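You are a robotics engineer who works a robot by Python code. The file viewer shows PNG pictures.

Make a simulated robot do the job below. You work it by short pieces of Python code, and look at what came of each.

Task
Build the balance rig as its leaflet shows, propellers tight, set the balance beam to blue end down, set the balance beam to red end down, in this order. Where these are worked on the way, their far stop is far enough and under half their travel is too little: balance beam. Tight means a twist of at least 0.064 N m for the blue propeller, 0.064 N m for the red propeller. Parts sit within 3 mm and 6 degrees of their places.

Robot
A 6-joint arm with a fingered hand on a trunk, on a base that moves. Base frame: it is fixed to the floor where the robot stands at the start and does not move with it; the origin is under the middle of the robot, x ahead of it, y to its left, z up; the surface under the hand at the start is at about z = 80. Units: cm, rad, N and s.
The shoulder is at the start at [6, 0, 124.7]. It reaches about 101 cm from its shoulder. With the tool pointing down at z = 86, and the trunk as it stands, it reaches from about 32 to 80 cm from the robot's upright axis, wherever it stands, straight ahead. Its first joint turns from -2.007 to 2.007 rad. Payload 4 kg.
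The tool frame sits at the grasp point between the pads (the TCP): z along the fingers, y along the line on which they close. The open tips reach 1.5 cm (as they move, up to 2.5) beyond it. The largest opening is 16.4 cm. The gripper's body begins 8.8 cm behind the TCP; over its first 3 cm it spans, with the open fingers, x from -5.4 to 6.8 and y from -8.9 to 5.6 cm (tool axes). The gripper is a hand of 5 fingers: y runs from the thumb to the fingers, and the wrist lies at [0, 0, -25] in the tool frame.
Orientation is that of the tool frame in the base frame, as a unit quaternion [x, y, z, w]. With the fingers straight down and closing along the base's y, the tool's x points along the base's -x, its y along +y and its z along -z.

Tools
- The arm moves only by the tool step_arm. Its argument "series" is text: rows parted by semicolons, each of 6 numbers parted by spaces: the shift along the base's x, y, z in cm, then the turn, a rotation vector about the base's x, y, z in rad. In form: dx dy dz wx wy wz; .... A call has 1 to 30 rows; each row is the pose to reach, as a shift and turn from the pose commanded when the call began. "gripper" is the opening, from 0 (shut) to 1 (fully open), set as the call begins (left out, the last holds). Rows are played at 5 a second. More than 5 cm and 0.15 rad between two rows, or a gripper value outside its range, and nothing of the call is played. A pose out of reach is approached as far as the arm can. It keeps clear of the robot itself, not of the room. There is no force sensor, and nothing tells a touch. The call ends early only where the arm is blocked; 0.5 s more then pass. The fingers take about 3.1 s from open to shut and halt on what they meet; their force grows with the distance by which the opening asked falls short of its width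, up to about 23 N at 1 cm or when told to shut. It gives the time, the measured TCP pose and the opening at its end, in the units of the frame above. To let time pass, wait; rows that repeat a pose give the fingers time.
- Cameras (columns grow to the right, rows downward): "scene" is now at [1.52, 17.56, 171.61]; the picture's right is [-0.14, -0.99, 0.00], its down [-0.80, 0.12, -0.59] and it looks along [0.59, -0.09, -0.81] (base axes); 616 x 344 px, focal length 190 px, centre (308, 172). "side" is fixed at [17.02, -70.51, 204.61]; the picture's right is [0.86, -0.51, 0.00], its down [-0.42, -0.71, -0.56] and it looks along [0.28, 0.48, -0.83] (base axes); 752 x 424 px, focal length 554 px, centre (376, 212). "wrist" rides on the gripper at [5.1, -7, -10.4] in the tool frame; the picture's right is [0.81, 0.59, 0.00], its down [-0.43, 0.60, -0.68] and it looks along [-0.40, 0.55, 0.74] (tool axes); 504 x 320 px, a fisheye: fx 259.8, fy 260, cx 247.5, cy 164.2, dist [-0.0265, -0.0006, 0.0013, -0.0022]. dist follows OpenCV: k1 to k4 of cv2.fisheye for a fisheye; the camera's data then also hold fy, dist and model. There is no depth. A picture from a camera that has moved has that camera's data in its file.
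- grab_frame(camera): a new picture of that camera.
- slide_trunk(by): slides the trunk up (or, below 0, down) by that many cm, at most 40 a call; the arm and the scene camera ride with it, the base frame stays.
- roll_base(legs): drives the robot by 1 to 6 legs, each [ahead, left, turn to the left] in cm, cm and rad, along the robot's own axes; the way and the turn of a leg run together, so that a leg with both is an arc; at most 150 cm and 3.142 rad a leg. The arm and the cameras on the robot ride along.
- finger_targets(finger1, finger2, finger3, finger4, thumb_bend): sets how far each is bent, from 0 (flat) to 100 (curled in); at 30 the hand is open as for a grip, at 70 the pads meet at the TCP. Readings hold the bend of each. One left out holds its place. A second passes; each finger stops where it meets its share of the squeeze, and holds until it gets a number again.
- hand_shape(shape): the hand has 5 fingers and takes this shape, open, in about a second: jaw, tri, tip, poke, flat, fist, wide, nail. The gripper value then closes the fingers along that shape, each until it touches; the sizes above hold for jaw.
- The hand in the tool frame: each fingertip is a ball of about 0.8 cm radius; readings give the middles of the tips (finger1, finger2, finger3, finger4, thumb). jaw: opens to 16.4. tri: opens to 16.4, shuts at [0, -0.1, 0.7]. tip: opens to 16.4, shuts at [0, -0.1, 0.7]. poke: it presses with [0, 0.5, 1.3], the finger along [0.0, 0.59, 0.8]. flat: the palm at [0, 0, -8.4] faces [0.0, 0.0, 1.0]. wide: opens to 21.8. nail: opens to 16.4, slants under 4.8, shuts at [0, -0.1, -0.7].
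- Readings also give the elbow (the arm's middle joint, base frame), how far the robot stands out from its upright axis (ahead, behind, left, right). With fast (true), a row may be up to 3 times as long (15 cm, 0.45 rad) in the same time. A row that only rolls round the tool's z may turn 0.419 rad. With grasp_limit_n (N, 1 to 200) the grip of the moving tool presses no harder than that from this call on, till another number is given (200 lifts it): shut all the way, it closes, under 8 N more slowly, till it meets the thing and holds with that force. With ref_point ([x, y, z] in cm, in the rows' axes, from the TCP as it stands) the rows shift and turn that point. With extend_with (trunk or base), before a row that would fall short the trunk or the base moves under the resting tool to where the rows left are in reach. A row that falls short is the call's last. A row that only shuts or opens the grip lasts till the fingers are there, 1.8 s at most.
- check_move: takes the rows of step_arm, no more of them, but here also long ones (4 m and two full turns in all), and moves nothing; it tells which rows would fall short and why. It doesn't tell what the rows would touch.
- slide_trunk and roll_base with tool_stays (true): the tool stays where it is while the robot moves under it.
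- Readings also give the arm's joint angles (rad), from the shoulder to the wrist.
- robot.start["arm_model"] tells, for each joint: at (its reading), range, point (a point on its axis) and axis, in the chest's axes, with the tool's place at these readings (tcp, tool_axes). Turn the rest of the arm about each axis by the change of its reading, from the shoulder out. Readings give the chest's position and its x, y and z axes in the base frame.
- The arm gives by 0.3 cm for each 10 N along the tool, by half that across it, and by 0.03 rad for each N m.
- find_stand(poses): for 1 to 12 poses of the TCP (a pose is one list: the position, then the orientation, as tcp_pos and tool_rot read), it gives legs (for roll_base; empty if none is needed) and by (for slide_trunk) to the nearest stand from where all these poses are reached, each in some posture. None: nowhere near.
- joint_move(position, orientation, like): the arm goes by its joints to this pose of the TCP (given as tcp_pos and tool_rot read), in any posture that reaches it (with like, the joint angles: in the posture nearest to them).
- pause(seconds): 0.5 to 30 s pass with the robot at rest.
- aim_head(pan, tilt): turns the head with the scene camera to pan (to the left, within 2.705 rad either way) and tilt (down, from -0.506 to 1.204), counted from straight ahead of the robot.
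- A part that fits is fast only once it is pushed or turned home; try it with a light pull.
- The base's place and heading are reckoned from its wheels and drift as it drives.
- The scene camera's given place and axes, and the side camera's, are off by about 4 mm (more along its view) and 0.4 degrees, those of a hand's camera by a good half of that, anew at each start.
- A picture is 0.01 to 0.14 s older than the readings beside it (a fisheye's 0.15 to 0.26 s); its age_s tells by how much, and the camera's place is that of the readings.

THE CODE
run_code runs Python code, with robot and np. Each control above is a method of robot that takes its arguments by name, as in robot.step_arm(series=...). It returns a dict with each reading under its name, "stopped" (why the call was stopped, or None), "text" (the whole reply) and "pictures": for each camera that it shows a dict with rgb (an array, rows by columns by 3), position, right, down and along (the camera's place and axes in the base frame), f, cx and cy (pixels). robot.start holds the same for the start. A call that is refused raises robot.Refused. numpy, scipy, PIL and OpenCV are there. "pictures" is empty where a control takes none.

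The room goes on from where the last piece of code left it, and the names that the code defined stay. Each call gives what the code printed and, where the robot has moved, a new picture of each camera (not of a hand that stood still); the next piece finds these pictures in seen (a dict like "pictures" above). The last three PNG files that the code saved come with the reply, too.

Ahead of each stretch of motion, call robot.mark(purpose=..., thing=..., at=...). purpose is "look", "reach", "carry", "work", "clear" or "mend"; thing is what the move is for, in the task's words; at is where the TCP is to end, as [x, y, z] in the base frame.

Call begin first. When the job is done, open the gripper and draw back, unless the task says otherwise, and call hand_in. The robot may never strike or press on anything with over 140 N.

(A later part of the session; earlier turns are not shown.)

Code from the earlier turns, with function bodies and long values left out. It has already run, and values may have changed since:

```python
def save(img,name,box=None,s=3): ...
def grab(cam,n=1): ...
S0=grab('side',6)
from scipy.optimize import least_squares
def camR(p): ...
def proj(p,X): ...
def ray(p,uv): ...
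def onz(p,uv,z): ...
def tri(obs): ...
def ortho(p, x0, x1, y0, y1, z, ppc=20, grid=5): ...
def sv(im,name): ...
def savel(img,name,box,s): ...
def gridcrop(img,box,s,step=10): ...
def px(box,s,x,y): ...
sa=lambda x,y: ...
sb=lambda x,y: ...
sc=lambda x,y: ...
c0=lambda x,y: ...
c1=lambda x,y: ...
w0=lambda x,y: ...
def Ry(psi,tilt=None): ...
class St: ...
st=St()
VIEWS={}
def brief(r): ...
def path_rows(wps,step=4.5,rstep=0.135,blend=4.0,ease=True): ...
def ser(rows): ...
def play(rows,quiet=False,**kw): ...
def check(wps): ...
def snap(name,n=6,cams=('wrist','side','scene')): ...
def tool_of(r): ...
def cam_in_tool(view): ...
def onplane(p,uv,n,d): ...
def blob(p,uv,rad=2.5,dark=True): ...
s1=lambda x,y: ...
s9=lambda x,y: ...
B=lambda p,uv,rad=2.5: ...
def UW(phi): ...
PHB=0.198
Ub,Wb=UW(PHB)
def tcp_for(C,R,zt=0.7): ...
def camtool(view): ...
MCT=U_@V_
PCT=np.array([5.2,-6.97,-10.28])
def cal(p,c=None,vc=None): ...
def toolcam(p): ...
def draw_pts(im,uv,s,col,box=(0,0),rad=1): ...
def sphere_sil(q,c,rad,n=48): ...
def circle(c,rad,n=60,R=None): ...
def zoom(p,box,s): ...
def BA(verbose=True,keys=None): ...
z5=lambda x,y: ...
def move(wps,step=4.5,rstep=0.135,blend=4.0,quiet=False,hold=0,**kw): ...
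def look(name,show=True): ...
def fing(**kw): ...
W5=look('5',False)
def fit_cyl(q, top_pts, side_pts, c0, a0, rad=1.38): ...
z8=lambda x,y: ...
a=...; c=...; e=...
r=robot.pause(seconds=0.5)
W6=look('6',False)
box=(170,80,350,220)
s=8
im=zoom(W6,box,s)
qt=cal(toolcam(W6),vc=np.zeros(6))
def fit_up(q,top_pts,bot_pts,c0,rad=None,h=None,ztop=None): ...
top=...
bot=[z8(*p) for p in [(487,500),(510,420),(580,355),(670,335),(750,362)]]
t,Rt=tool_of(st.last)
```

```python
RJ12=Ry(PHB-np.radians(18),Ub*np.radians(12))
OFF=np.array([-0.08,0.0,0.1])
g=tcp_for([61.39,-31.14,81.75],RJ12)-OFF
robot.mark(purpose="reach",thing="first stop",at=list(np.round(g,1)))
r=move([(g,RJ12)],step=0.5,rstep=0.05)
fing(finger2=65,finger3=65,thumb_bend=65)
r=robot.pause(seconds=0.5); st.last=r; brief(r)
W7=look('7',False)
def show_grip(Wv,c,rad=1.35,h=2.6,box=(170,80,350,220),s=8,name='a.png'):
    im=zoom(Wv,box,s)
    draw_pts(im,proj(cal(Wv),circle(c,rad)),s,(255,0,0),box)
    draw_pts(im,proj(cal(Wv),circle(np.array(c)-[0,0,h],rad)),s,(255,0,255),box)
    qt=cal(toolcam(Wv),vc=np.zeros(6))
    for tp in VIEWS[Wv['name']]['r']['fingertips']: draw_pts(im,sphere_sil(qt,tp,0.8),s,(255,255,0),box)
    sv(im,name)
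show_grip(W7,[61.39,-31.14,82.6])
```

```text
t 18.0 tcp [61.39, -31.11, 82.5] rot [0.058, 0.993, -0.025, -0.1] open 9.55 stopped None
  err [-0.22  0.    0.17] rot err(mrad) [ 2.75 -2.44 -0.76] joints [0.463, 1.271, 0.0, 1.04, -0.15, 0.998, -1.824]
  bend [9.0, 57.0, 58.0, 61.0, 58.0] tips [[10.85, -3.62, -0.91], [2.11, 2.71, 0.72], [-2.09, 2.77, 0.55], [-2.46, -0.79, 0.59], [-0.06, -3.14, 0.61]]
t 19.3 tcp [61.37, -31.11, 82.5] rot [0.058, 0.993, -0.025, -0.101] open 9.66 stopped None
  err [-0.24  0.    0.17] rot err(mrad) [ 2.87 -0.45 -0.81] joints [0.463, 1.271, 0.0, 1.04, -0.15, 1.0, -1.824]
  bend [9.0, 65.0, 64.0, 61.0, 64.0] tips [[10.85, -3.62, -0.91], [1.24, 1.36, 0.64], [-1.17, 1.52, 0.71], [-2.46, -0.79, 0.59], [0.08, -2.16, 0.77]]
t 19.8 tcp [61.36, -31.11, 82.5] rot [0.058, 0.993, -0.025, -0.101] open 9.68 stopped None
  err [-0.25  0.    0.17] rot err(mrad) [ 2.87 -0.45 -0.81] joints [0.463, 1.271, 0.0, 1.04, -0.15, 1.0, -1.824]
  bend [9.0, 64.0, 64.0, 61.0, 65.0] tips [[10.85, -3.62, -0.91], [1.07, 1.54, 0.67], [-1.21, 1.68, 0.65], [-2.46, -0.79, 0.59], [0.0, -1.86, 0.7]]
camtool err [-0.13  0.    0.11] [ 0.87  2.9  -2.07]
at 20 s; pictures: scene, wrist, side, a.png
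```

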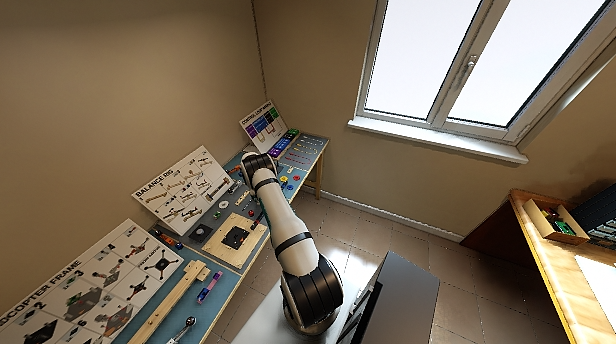

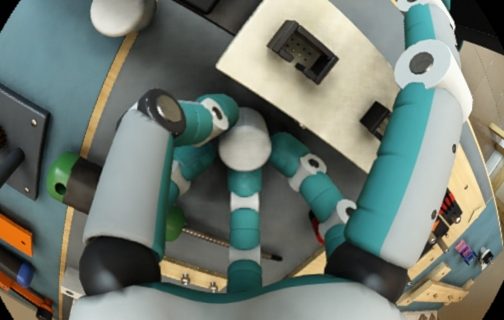

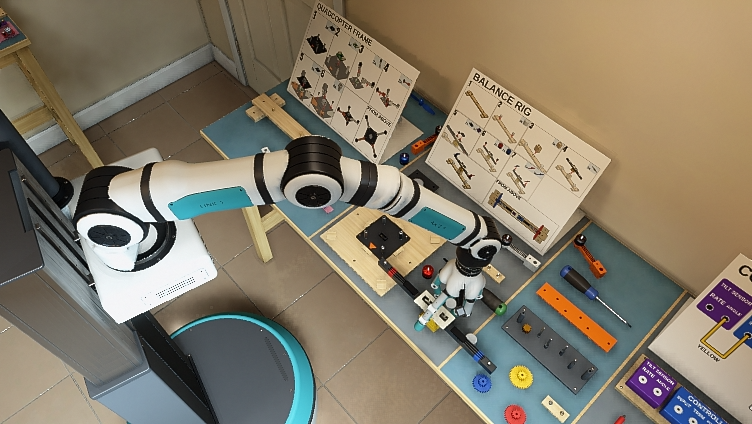

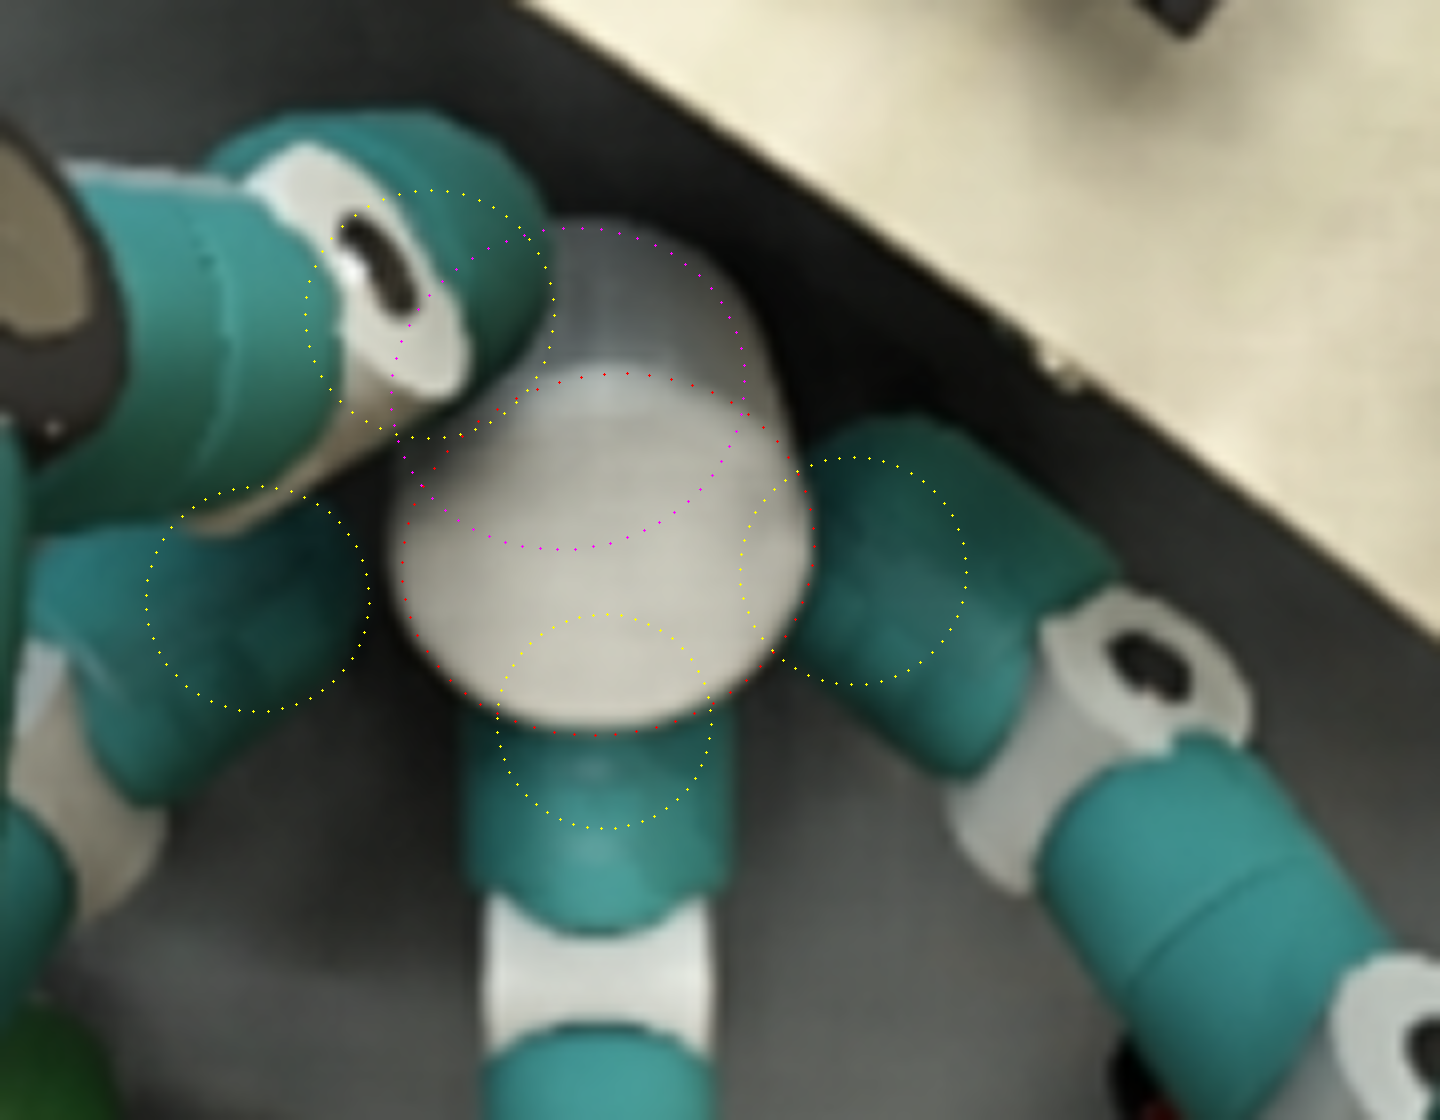

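```python
def vcam(p,R):
    q=dict(W7); q['position']=np.array(p)+R.apply(PCT); M=MCT@R.as_matrix().T; q['right'],q['down'],q['along']=M; q['name']='virt'
    return cal(q)
pegs=np.array([[51.5,48.7,83.8],[54.3,35,84],[54.8,32.4,84],[58.2,19.3,83.8]])
for p in [(58,5,95),(57,15,94),(56,22,94),(55,28,93),(54,34,93),(53,40,92),(52,48.7,89)]:
    print(p,np.round(proj(vcam(p,RJ12),pegs)).tolist())
check([([63,-30,94],RJ12),([56,22,94],RJ12),([52,48.7,92],RJ12),([51.6,48.7,85],RJ12)])
```

```text
(58, 5, 95) [[415.0, 235.0], [386.0, 215.0], [378.0, 210.0], [316.0, 176.0]]
(57, 15, 94) [[402.0, 221.0], [359.0, 192.0], [348.0, 183.0], [254.0, 132.0]]
(56, 22, 94) [[386.0, 206.0], [327.0, 165.0], [310.0, 154.0], [192.0, 90.0]]
(55, 28, 93) [[369.0, 194.0], [290.0, 142.0], [268.0, 128.0], [130.0, 58.0]]
(54, 34, 93) [[342.0, 173.0], [238.0, 107.0], [212.0, 91.0], [76.0, 27.0]]
(53, 40, 92) [[309.0, 151.0], [176.0, 71.0], [147.0, 55.0], [26.0, 5.0]]
(52, 48.7, 89) [[241.0, 109.0], [72.0, 18.0], [47.0, 6.0], [-30.0, -16.0]]
every row is in reach
fingertips at the last pose, as now bent (base frame): [[40.5, 46.5, 88.3], [50.3, 50.4, 84.5], [52.5, 50.2, 84.0], [53.6, 47.6, 84.0], [51.0, 46.8, 84.5]]
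at 20 s; pictures: scene, wrist, side
```

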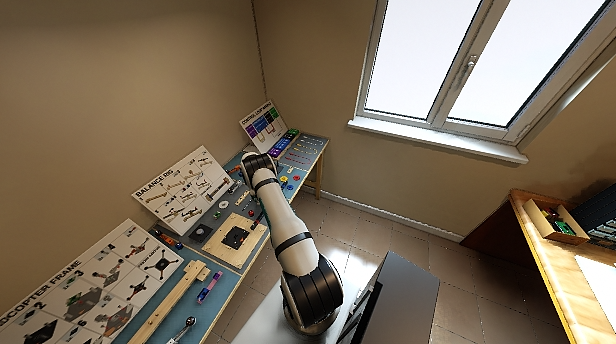

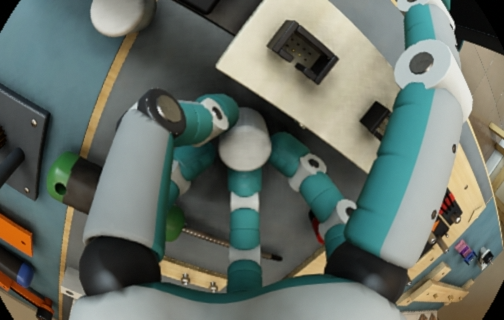

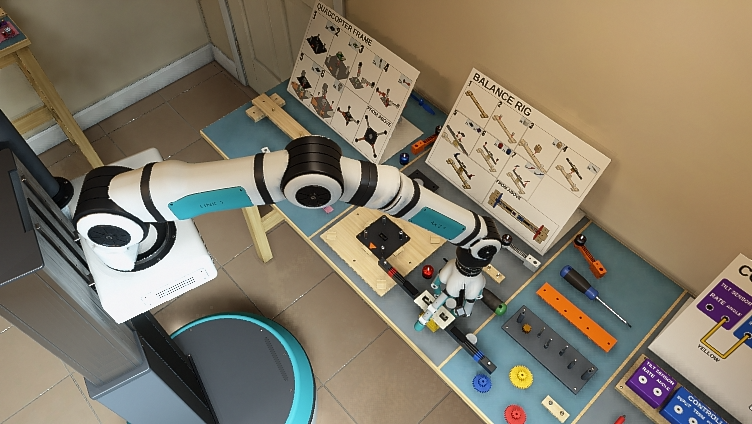

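```python
robot.mark(purpose="carry",thing="first stop",at=[51.6,48.7,85.3])
up=-RJ12.apply([0,0,1.])
r=move([(st.p+up*5,RJ12),([62.5,-24,93.5],RJ12)],step=3.0,blend=2.5,hold=1)
W8=look('8',False)
def tool2(view,X,src):
    # carry a point fixed in the tool from view src to view
    a=cal(src,vc=np.zeros(6)); b=cal(view,vc=np.zeros(6))
    return (np.atleast_2d(X)-a['position'])@camR(a).T@camR(b)+b['position']
c=tool2(W8,[61.39,-31.14,82.6],W7)[0]
show_grip(W8,c); save(W8['rgb'],'b.png',None,3)
```

```text
t 21.4 tcp [62.31, -24.03, 93.52] rot [0.058, 0.993, -0.026, -0.1] open 9.68 stopped None
  err [-0.19 -0.03  0.02] rot err(mrad) [ 0.77 -2.32 -0.56] joints [0.36, 0.986, 0.0, 1.272, -0.126, 1.061, -1.742]
  bend [9.0, 64.0, 64.0, 61.0, 65.0] tips [[10.85, -3.62, -0.91], [1.07, 1.54, 0.67], [-1.21, 1.68, 0.65], [-2.46, -0.79, 0.59], [0.0, -1.86, 0.7]]
camtool err [-0.06 -0.09  0.11] [-1.15  0.81 -1.15]
at 21 s; pictures: scene, wrist, side, a.png, b.png
```

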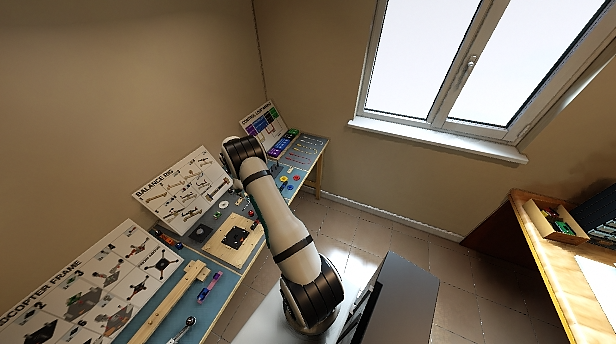

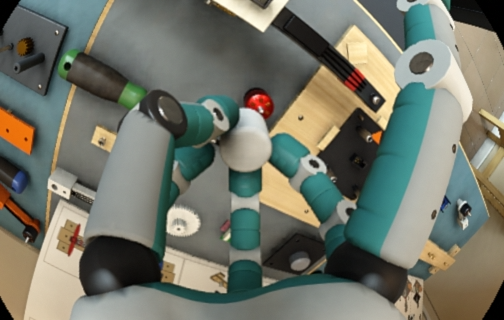

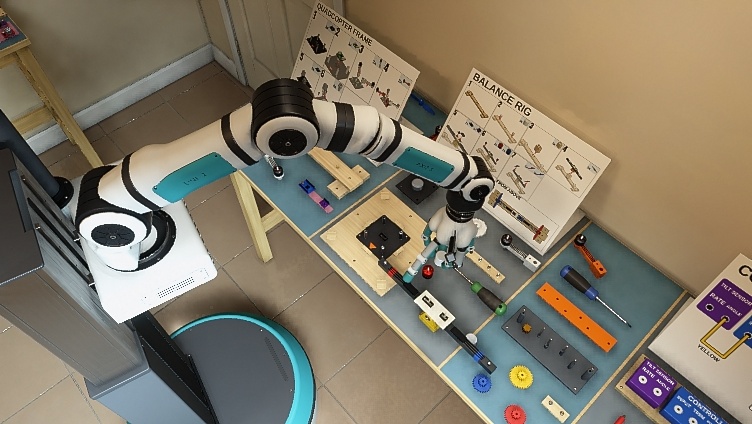

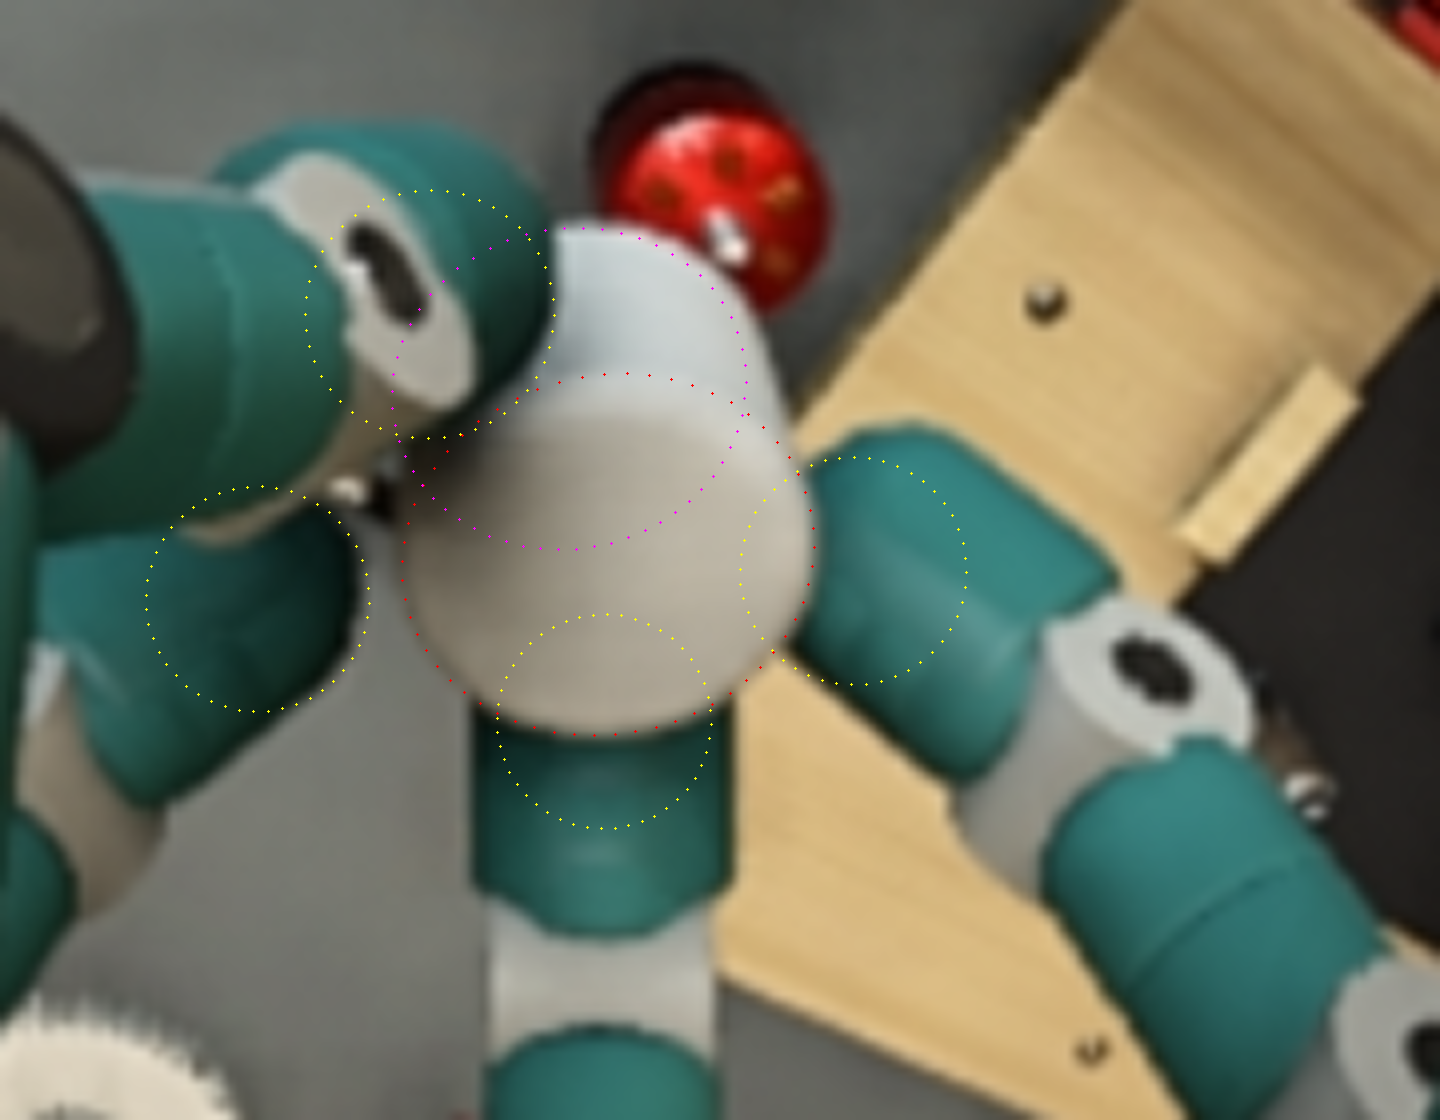

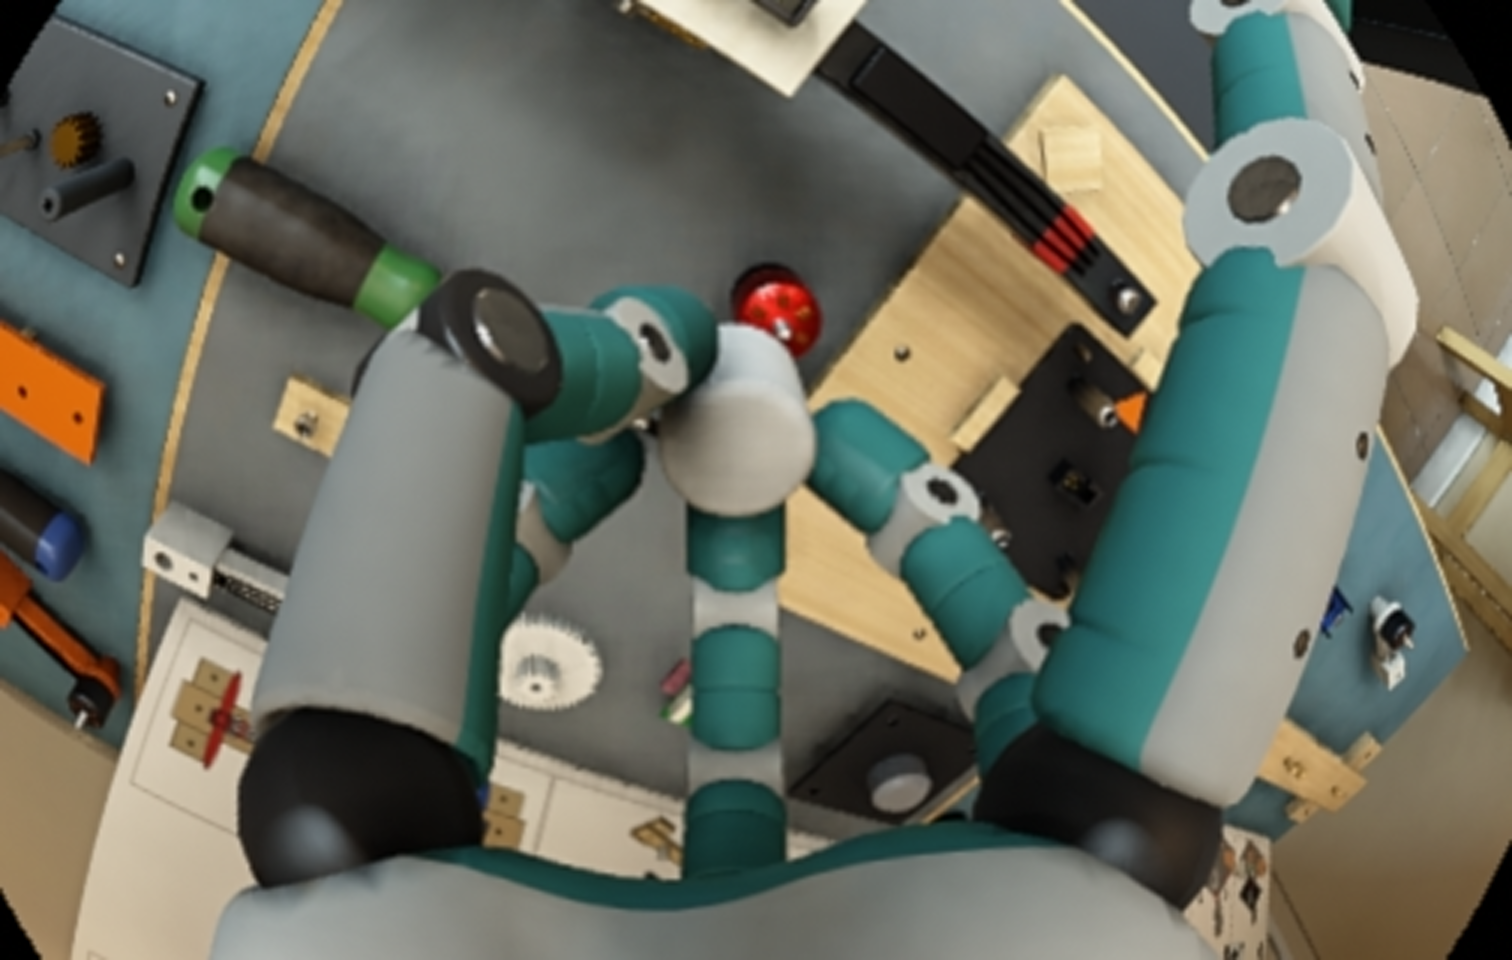

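```python
r=move([([56.5,34,93.5],RJ12)],hold=1)
W9=look('9')
sv(zoom(VIEWS['9']['side'],(190,40,450,240),5),'b.png')
sv(zoom(VIEWS['9']['scene'],(190,80,350,240),7),'c.png')
```

```text
t 25.3 tcp [56.2, 33.89, 93.69] rot [0.058, 0.993, -0.026, -0.101] open 9.68 stopped None
  err [-0.3  -0.11  0.19] rot err(mrad) [ 0.88 -0.34 -0.61] joints [-0.562, 0.983, 0.0, 1.278, 0.086, 1.075, -0.939]
  bend [9.0, 64.0, 64.0, 61.0, 65.0] tips [[10.85, -3.62, -0.91], [1.07, 1.54, 0.67], [-1.09, 1.58, 0.72], [-2.46, -0.79, 0.59], [0.0, -1.86, 0.7]]
camtool err [-0.15 -0.13  0.15] [-0.39  0.86 -1.11]
at 25 s; pictures: scene, wrist, side, w.png, b.png, c.png
```

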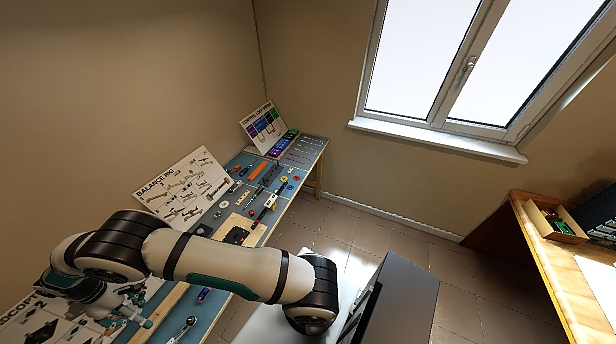

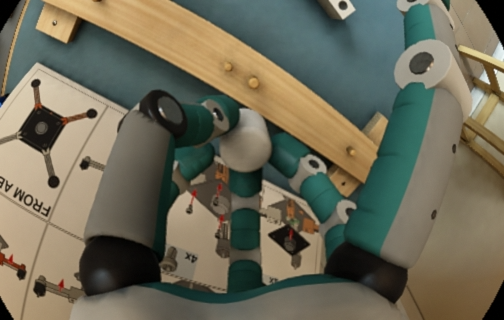

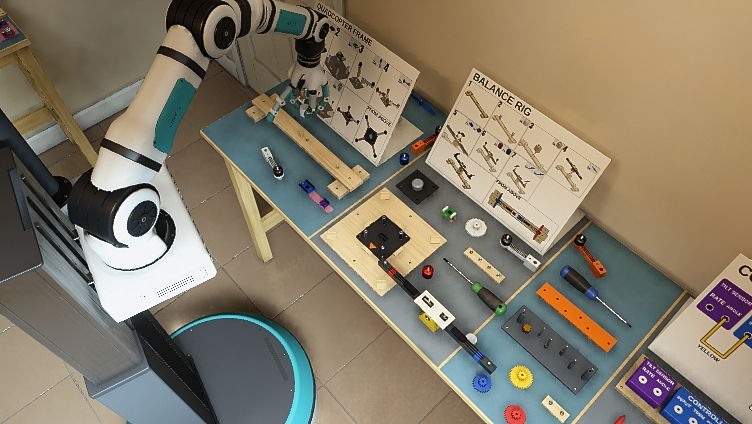

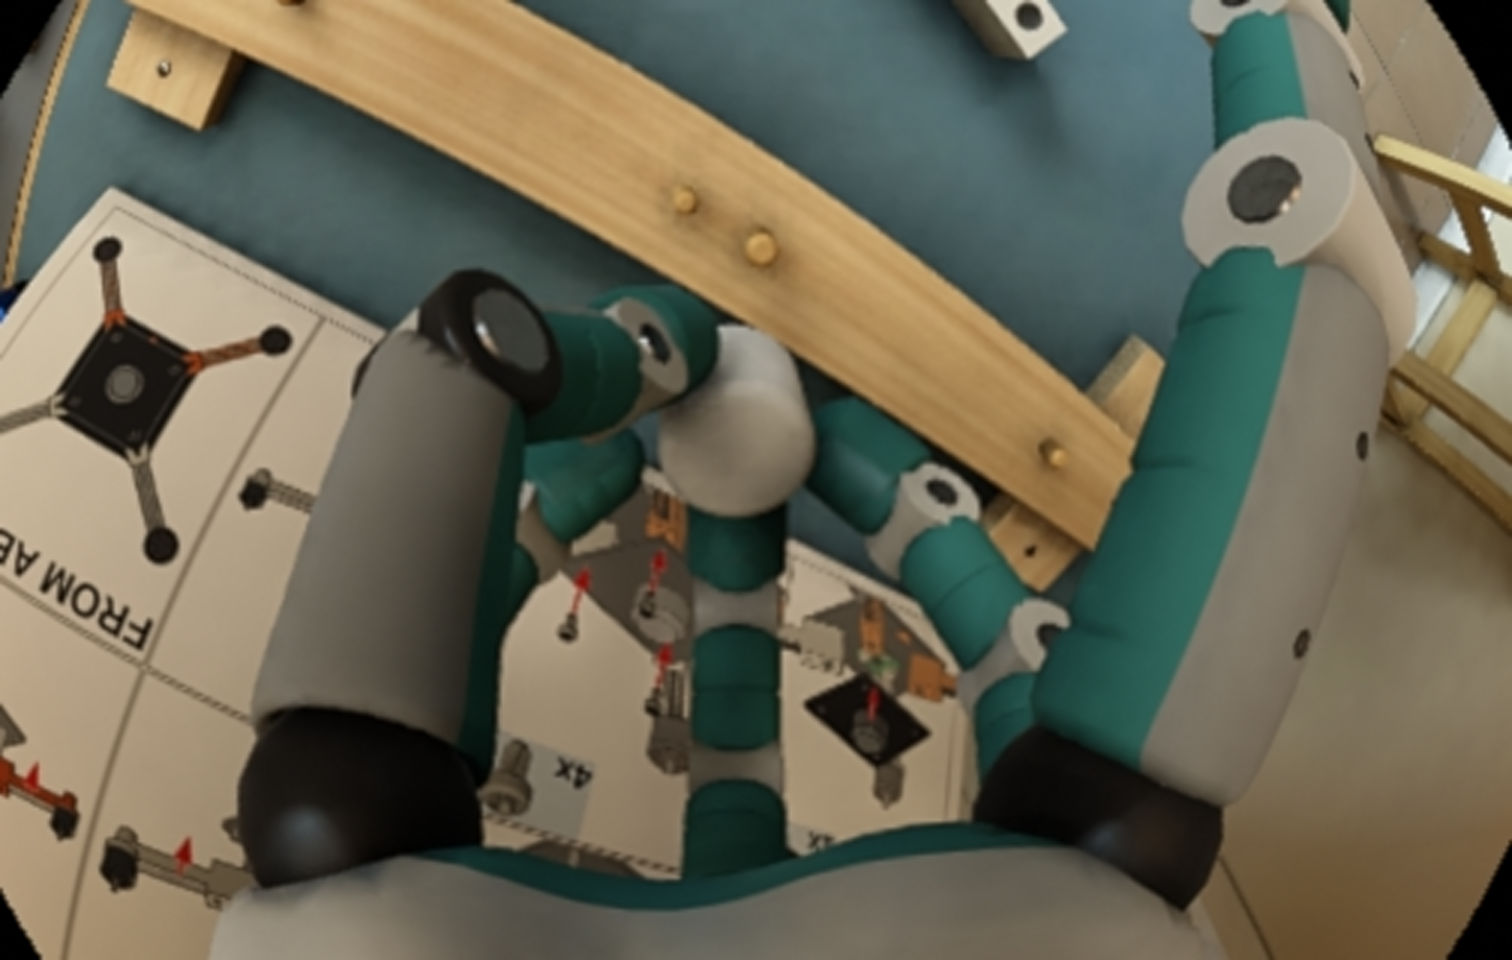

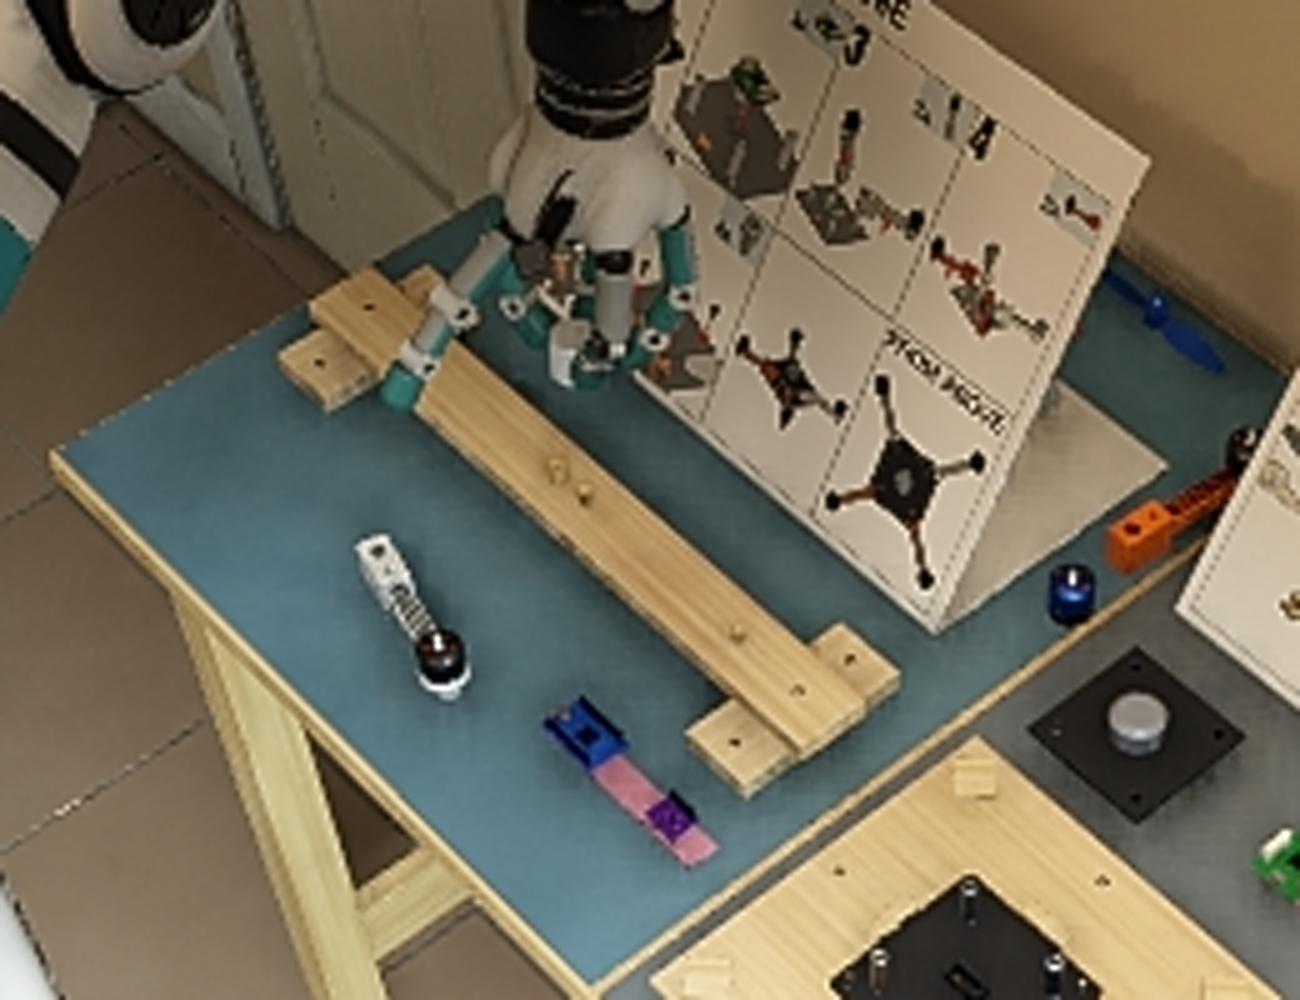

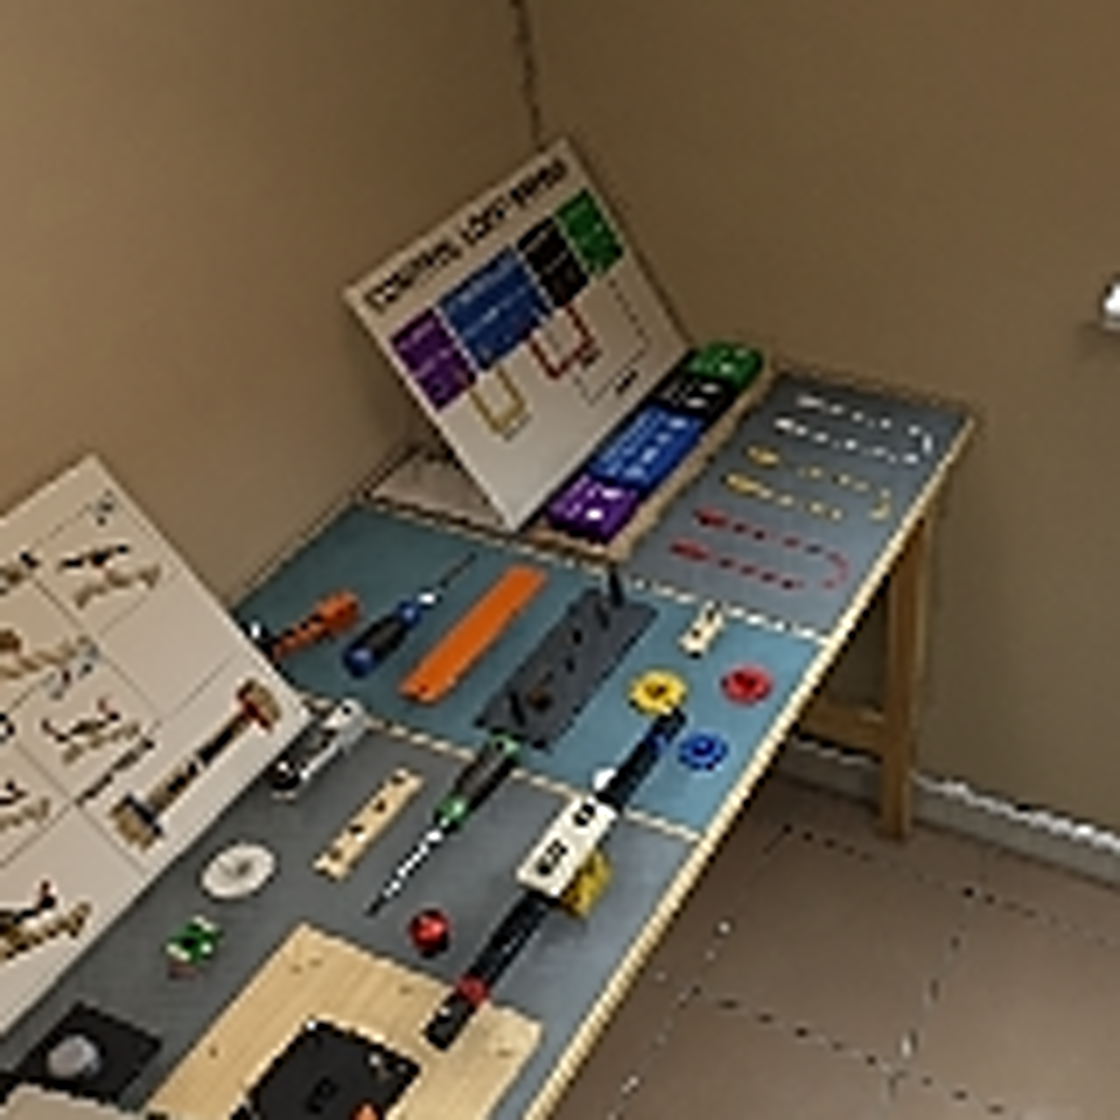

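```python
S9=VIEWS['9']['side']
sv(np.hstack([zoom(W9,(330,130,370,170),16),zoom(W9,(215,52,270,92),16)]),'a.png')
print(tri([(cal(W9),w0(1058,457)),(cal(S0),sc(418,541))]))
print(onz(cal(W9),w0(1058,457),83.8),onz(cal(W9),w0(761,248),84.2),onz(cal(W9),w0(685,200),84.2))
r=move([([52.0,48.7,90.3],RJ12)],step=3.5,hold=1)
W10=look('10')
```

```text
(array([51.51, 46.86, 84.8 ]), [array([0.9, 0.8]), array([0.2, 0.4])])
[51.48 47.6  83.8 ] [54.28 34.3  84.2 ] [54.79 31.79 84.2 ]
t 27.0 tcp [51.74, 48.69, 90.3] rot [0.058, 0.993, -0.026, -0.101] open 9.68 stopped None
  err [-0.26 -0.01  0.  ] rot err(mrad) [ 0.88 -0.34 -0.61] joints [-0.773, 1.218, 0.0, 0.911, 0.122, 1.189, -0.737]
  bend [9.0, 64.0, 64.0, 61.0, 65.0] tips [[10.85, -3.62, -0.91], [1.07, 1.54, 0.67], [-1.09, 1.58, 0.72], [-2.46, -0.79, 0.59], [0.0, -1.86, 0.7]]
camtool err [-0.18  0.01 -0.  ] [-2.05  0.16 -1.33]
at 27 s; pictures: scene, wrist, side, a.png, w.png
```

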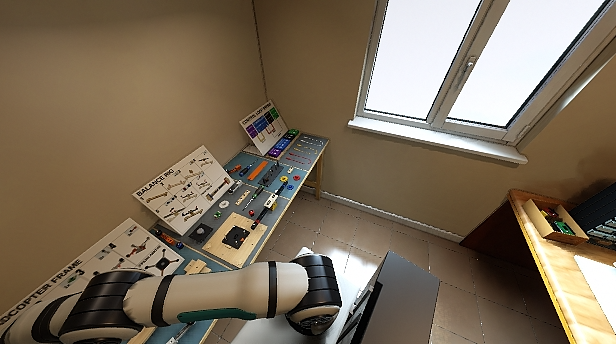

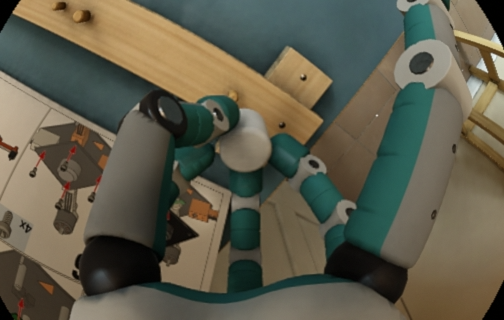

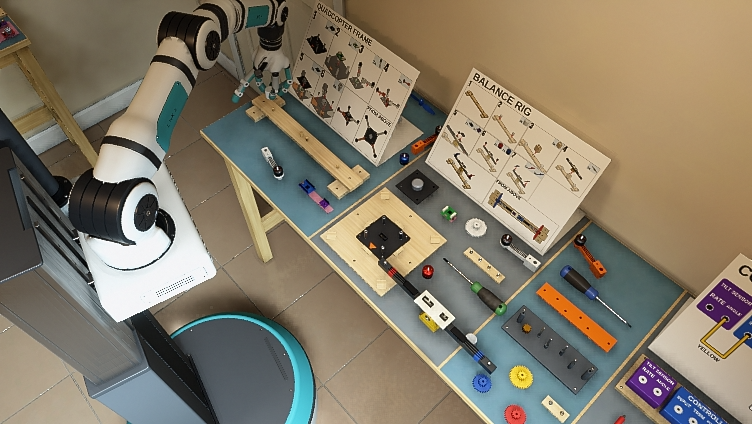

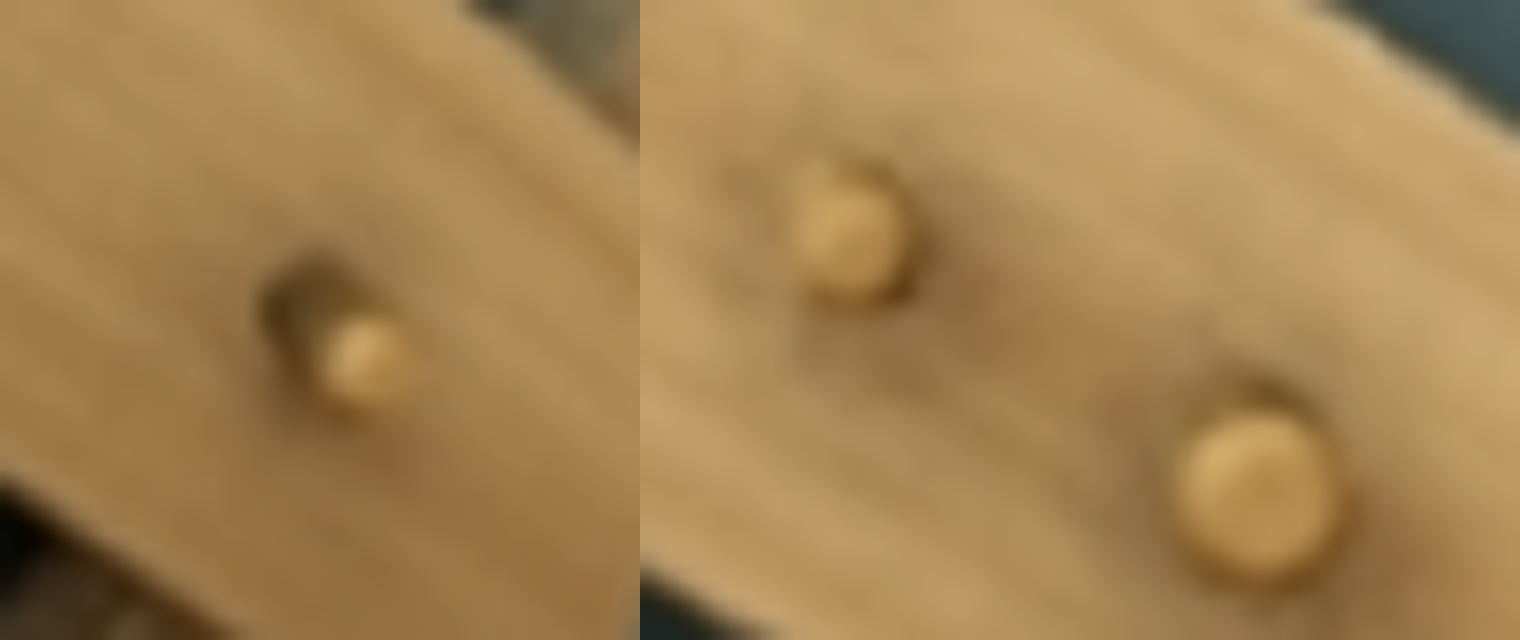

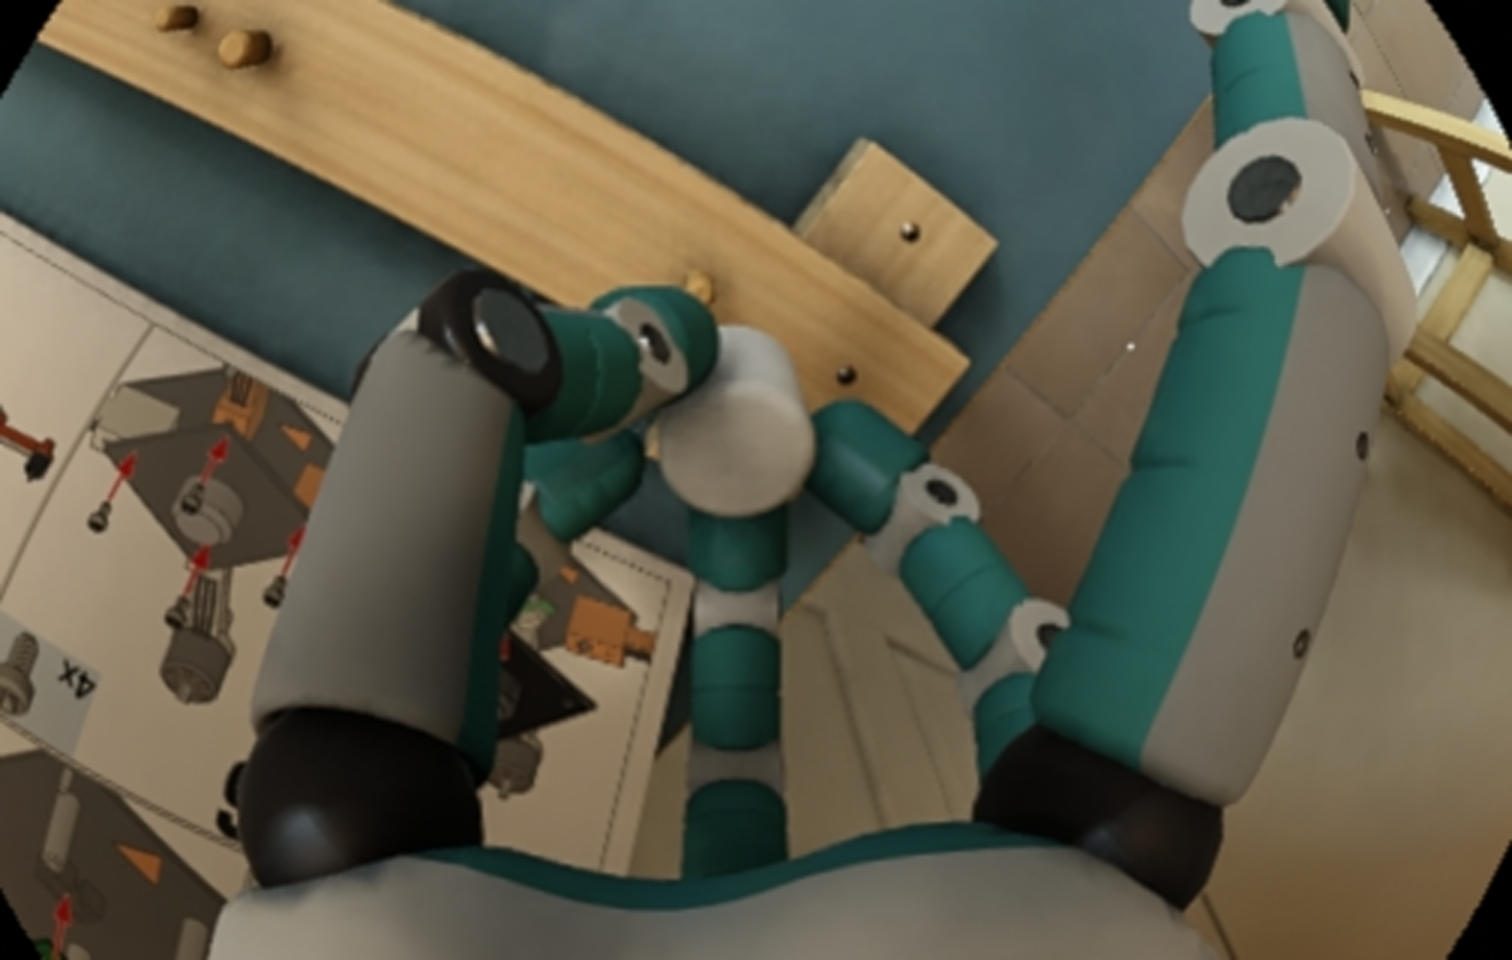

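```python
def enh(im):
    f=im.astype(float); lo,hi=np.percentile(f,[1,99.5]); return np.clip((f-lo)/(hi-lo)*255,0,255).astype(np.uint8)
sv(enh(zoom(W10,(205,75,290,180),12)),'a.png')
sv(enh(zoom(W10,(45,0,100,30),20)),'b.png')
sv(enh(zoom(W9,(205,90,290,180),12)),'c.png')
```

```text
at 27 s; pictures: a.png, b.png, c.png
```

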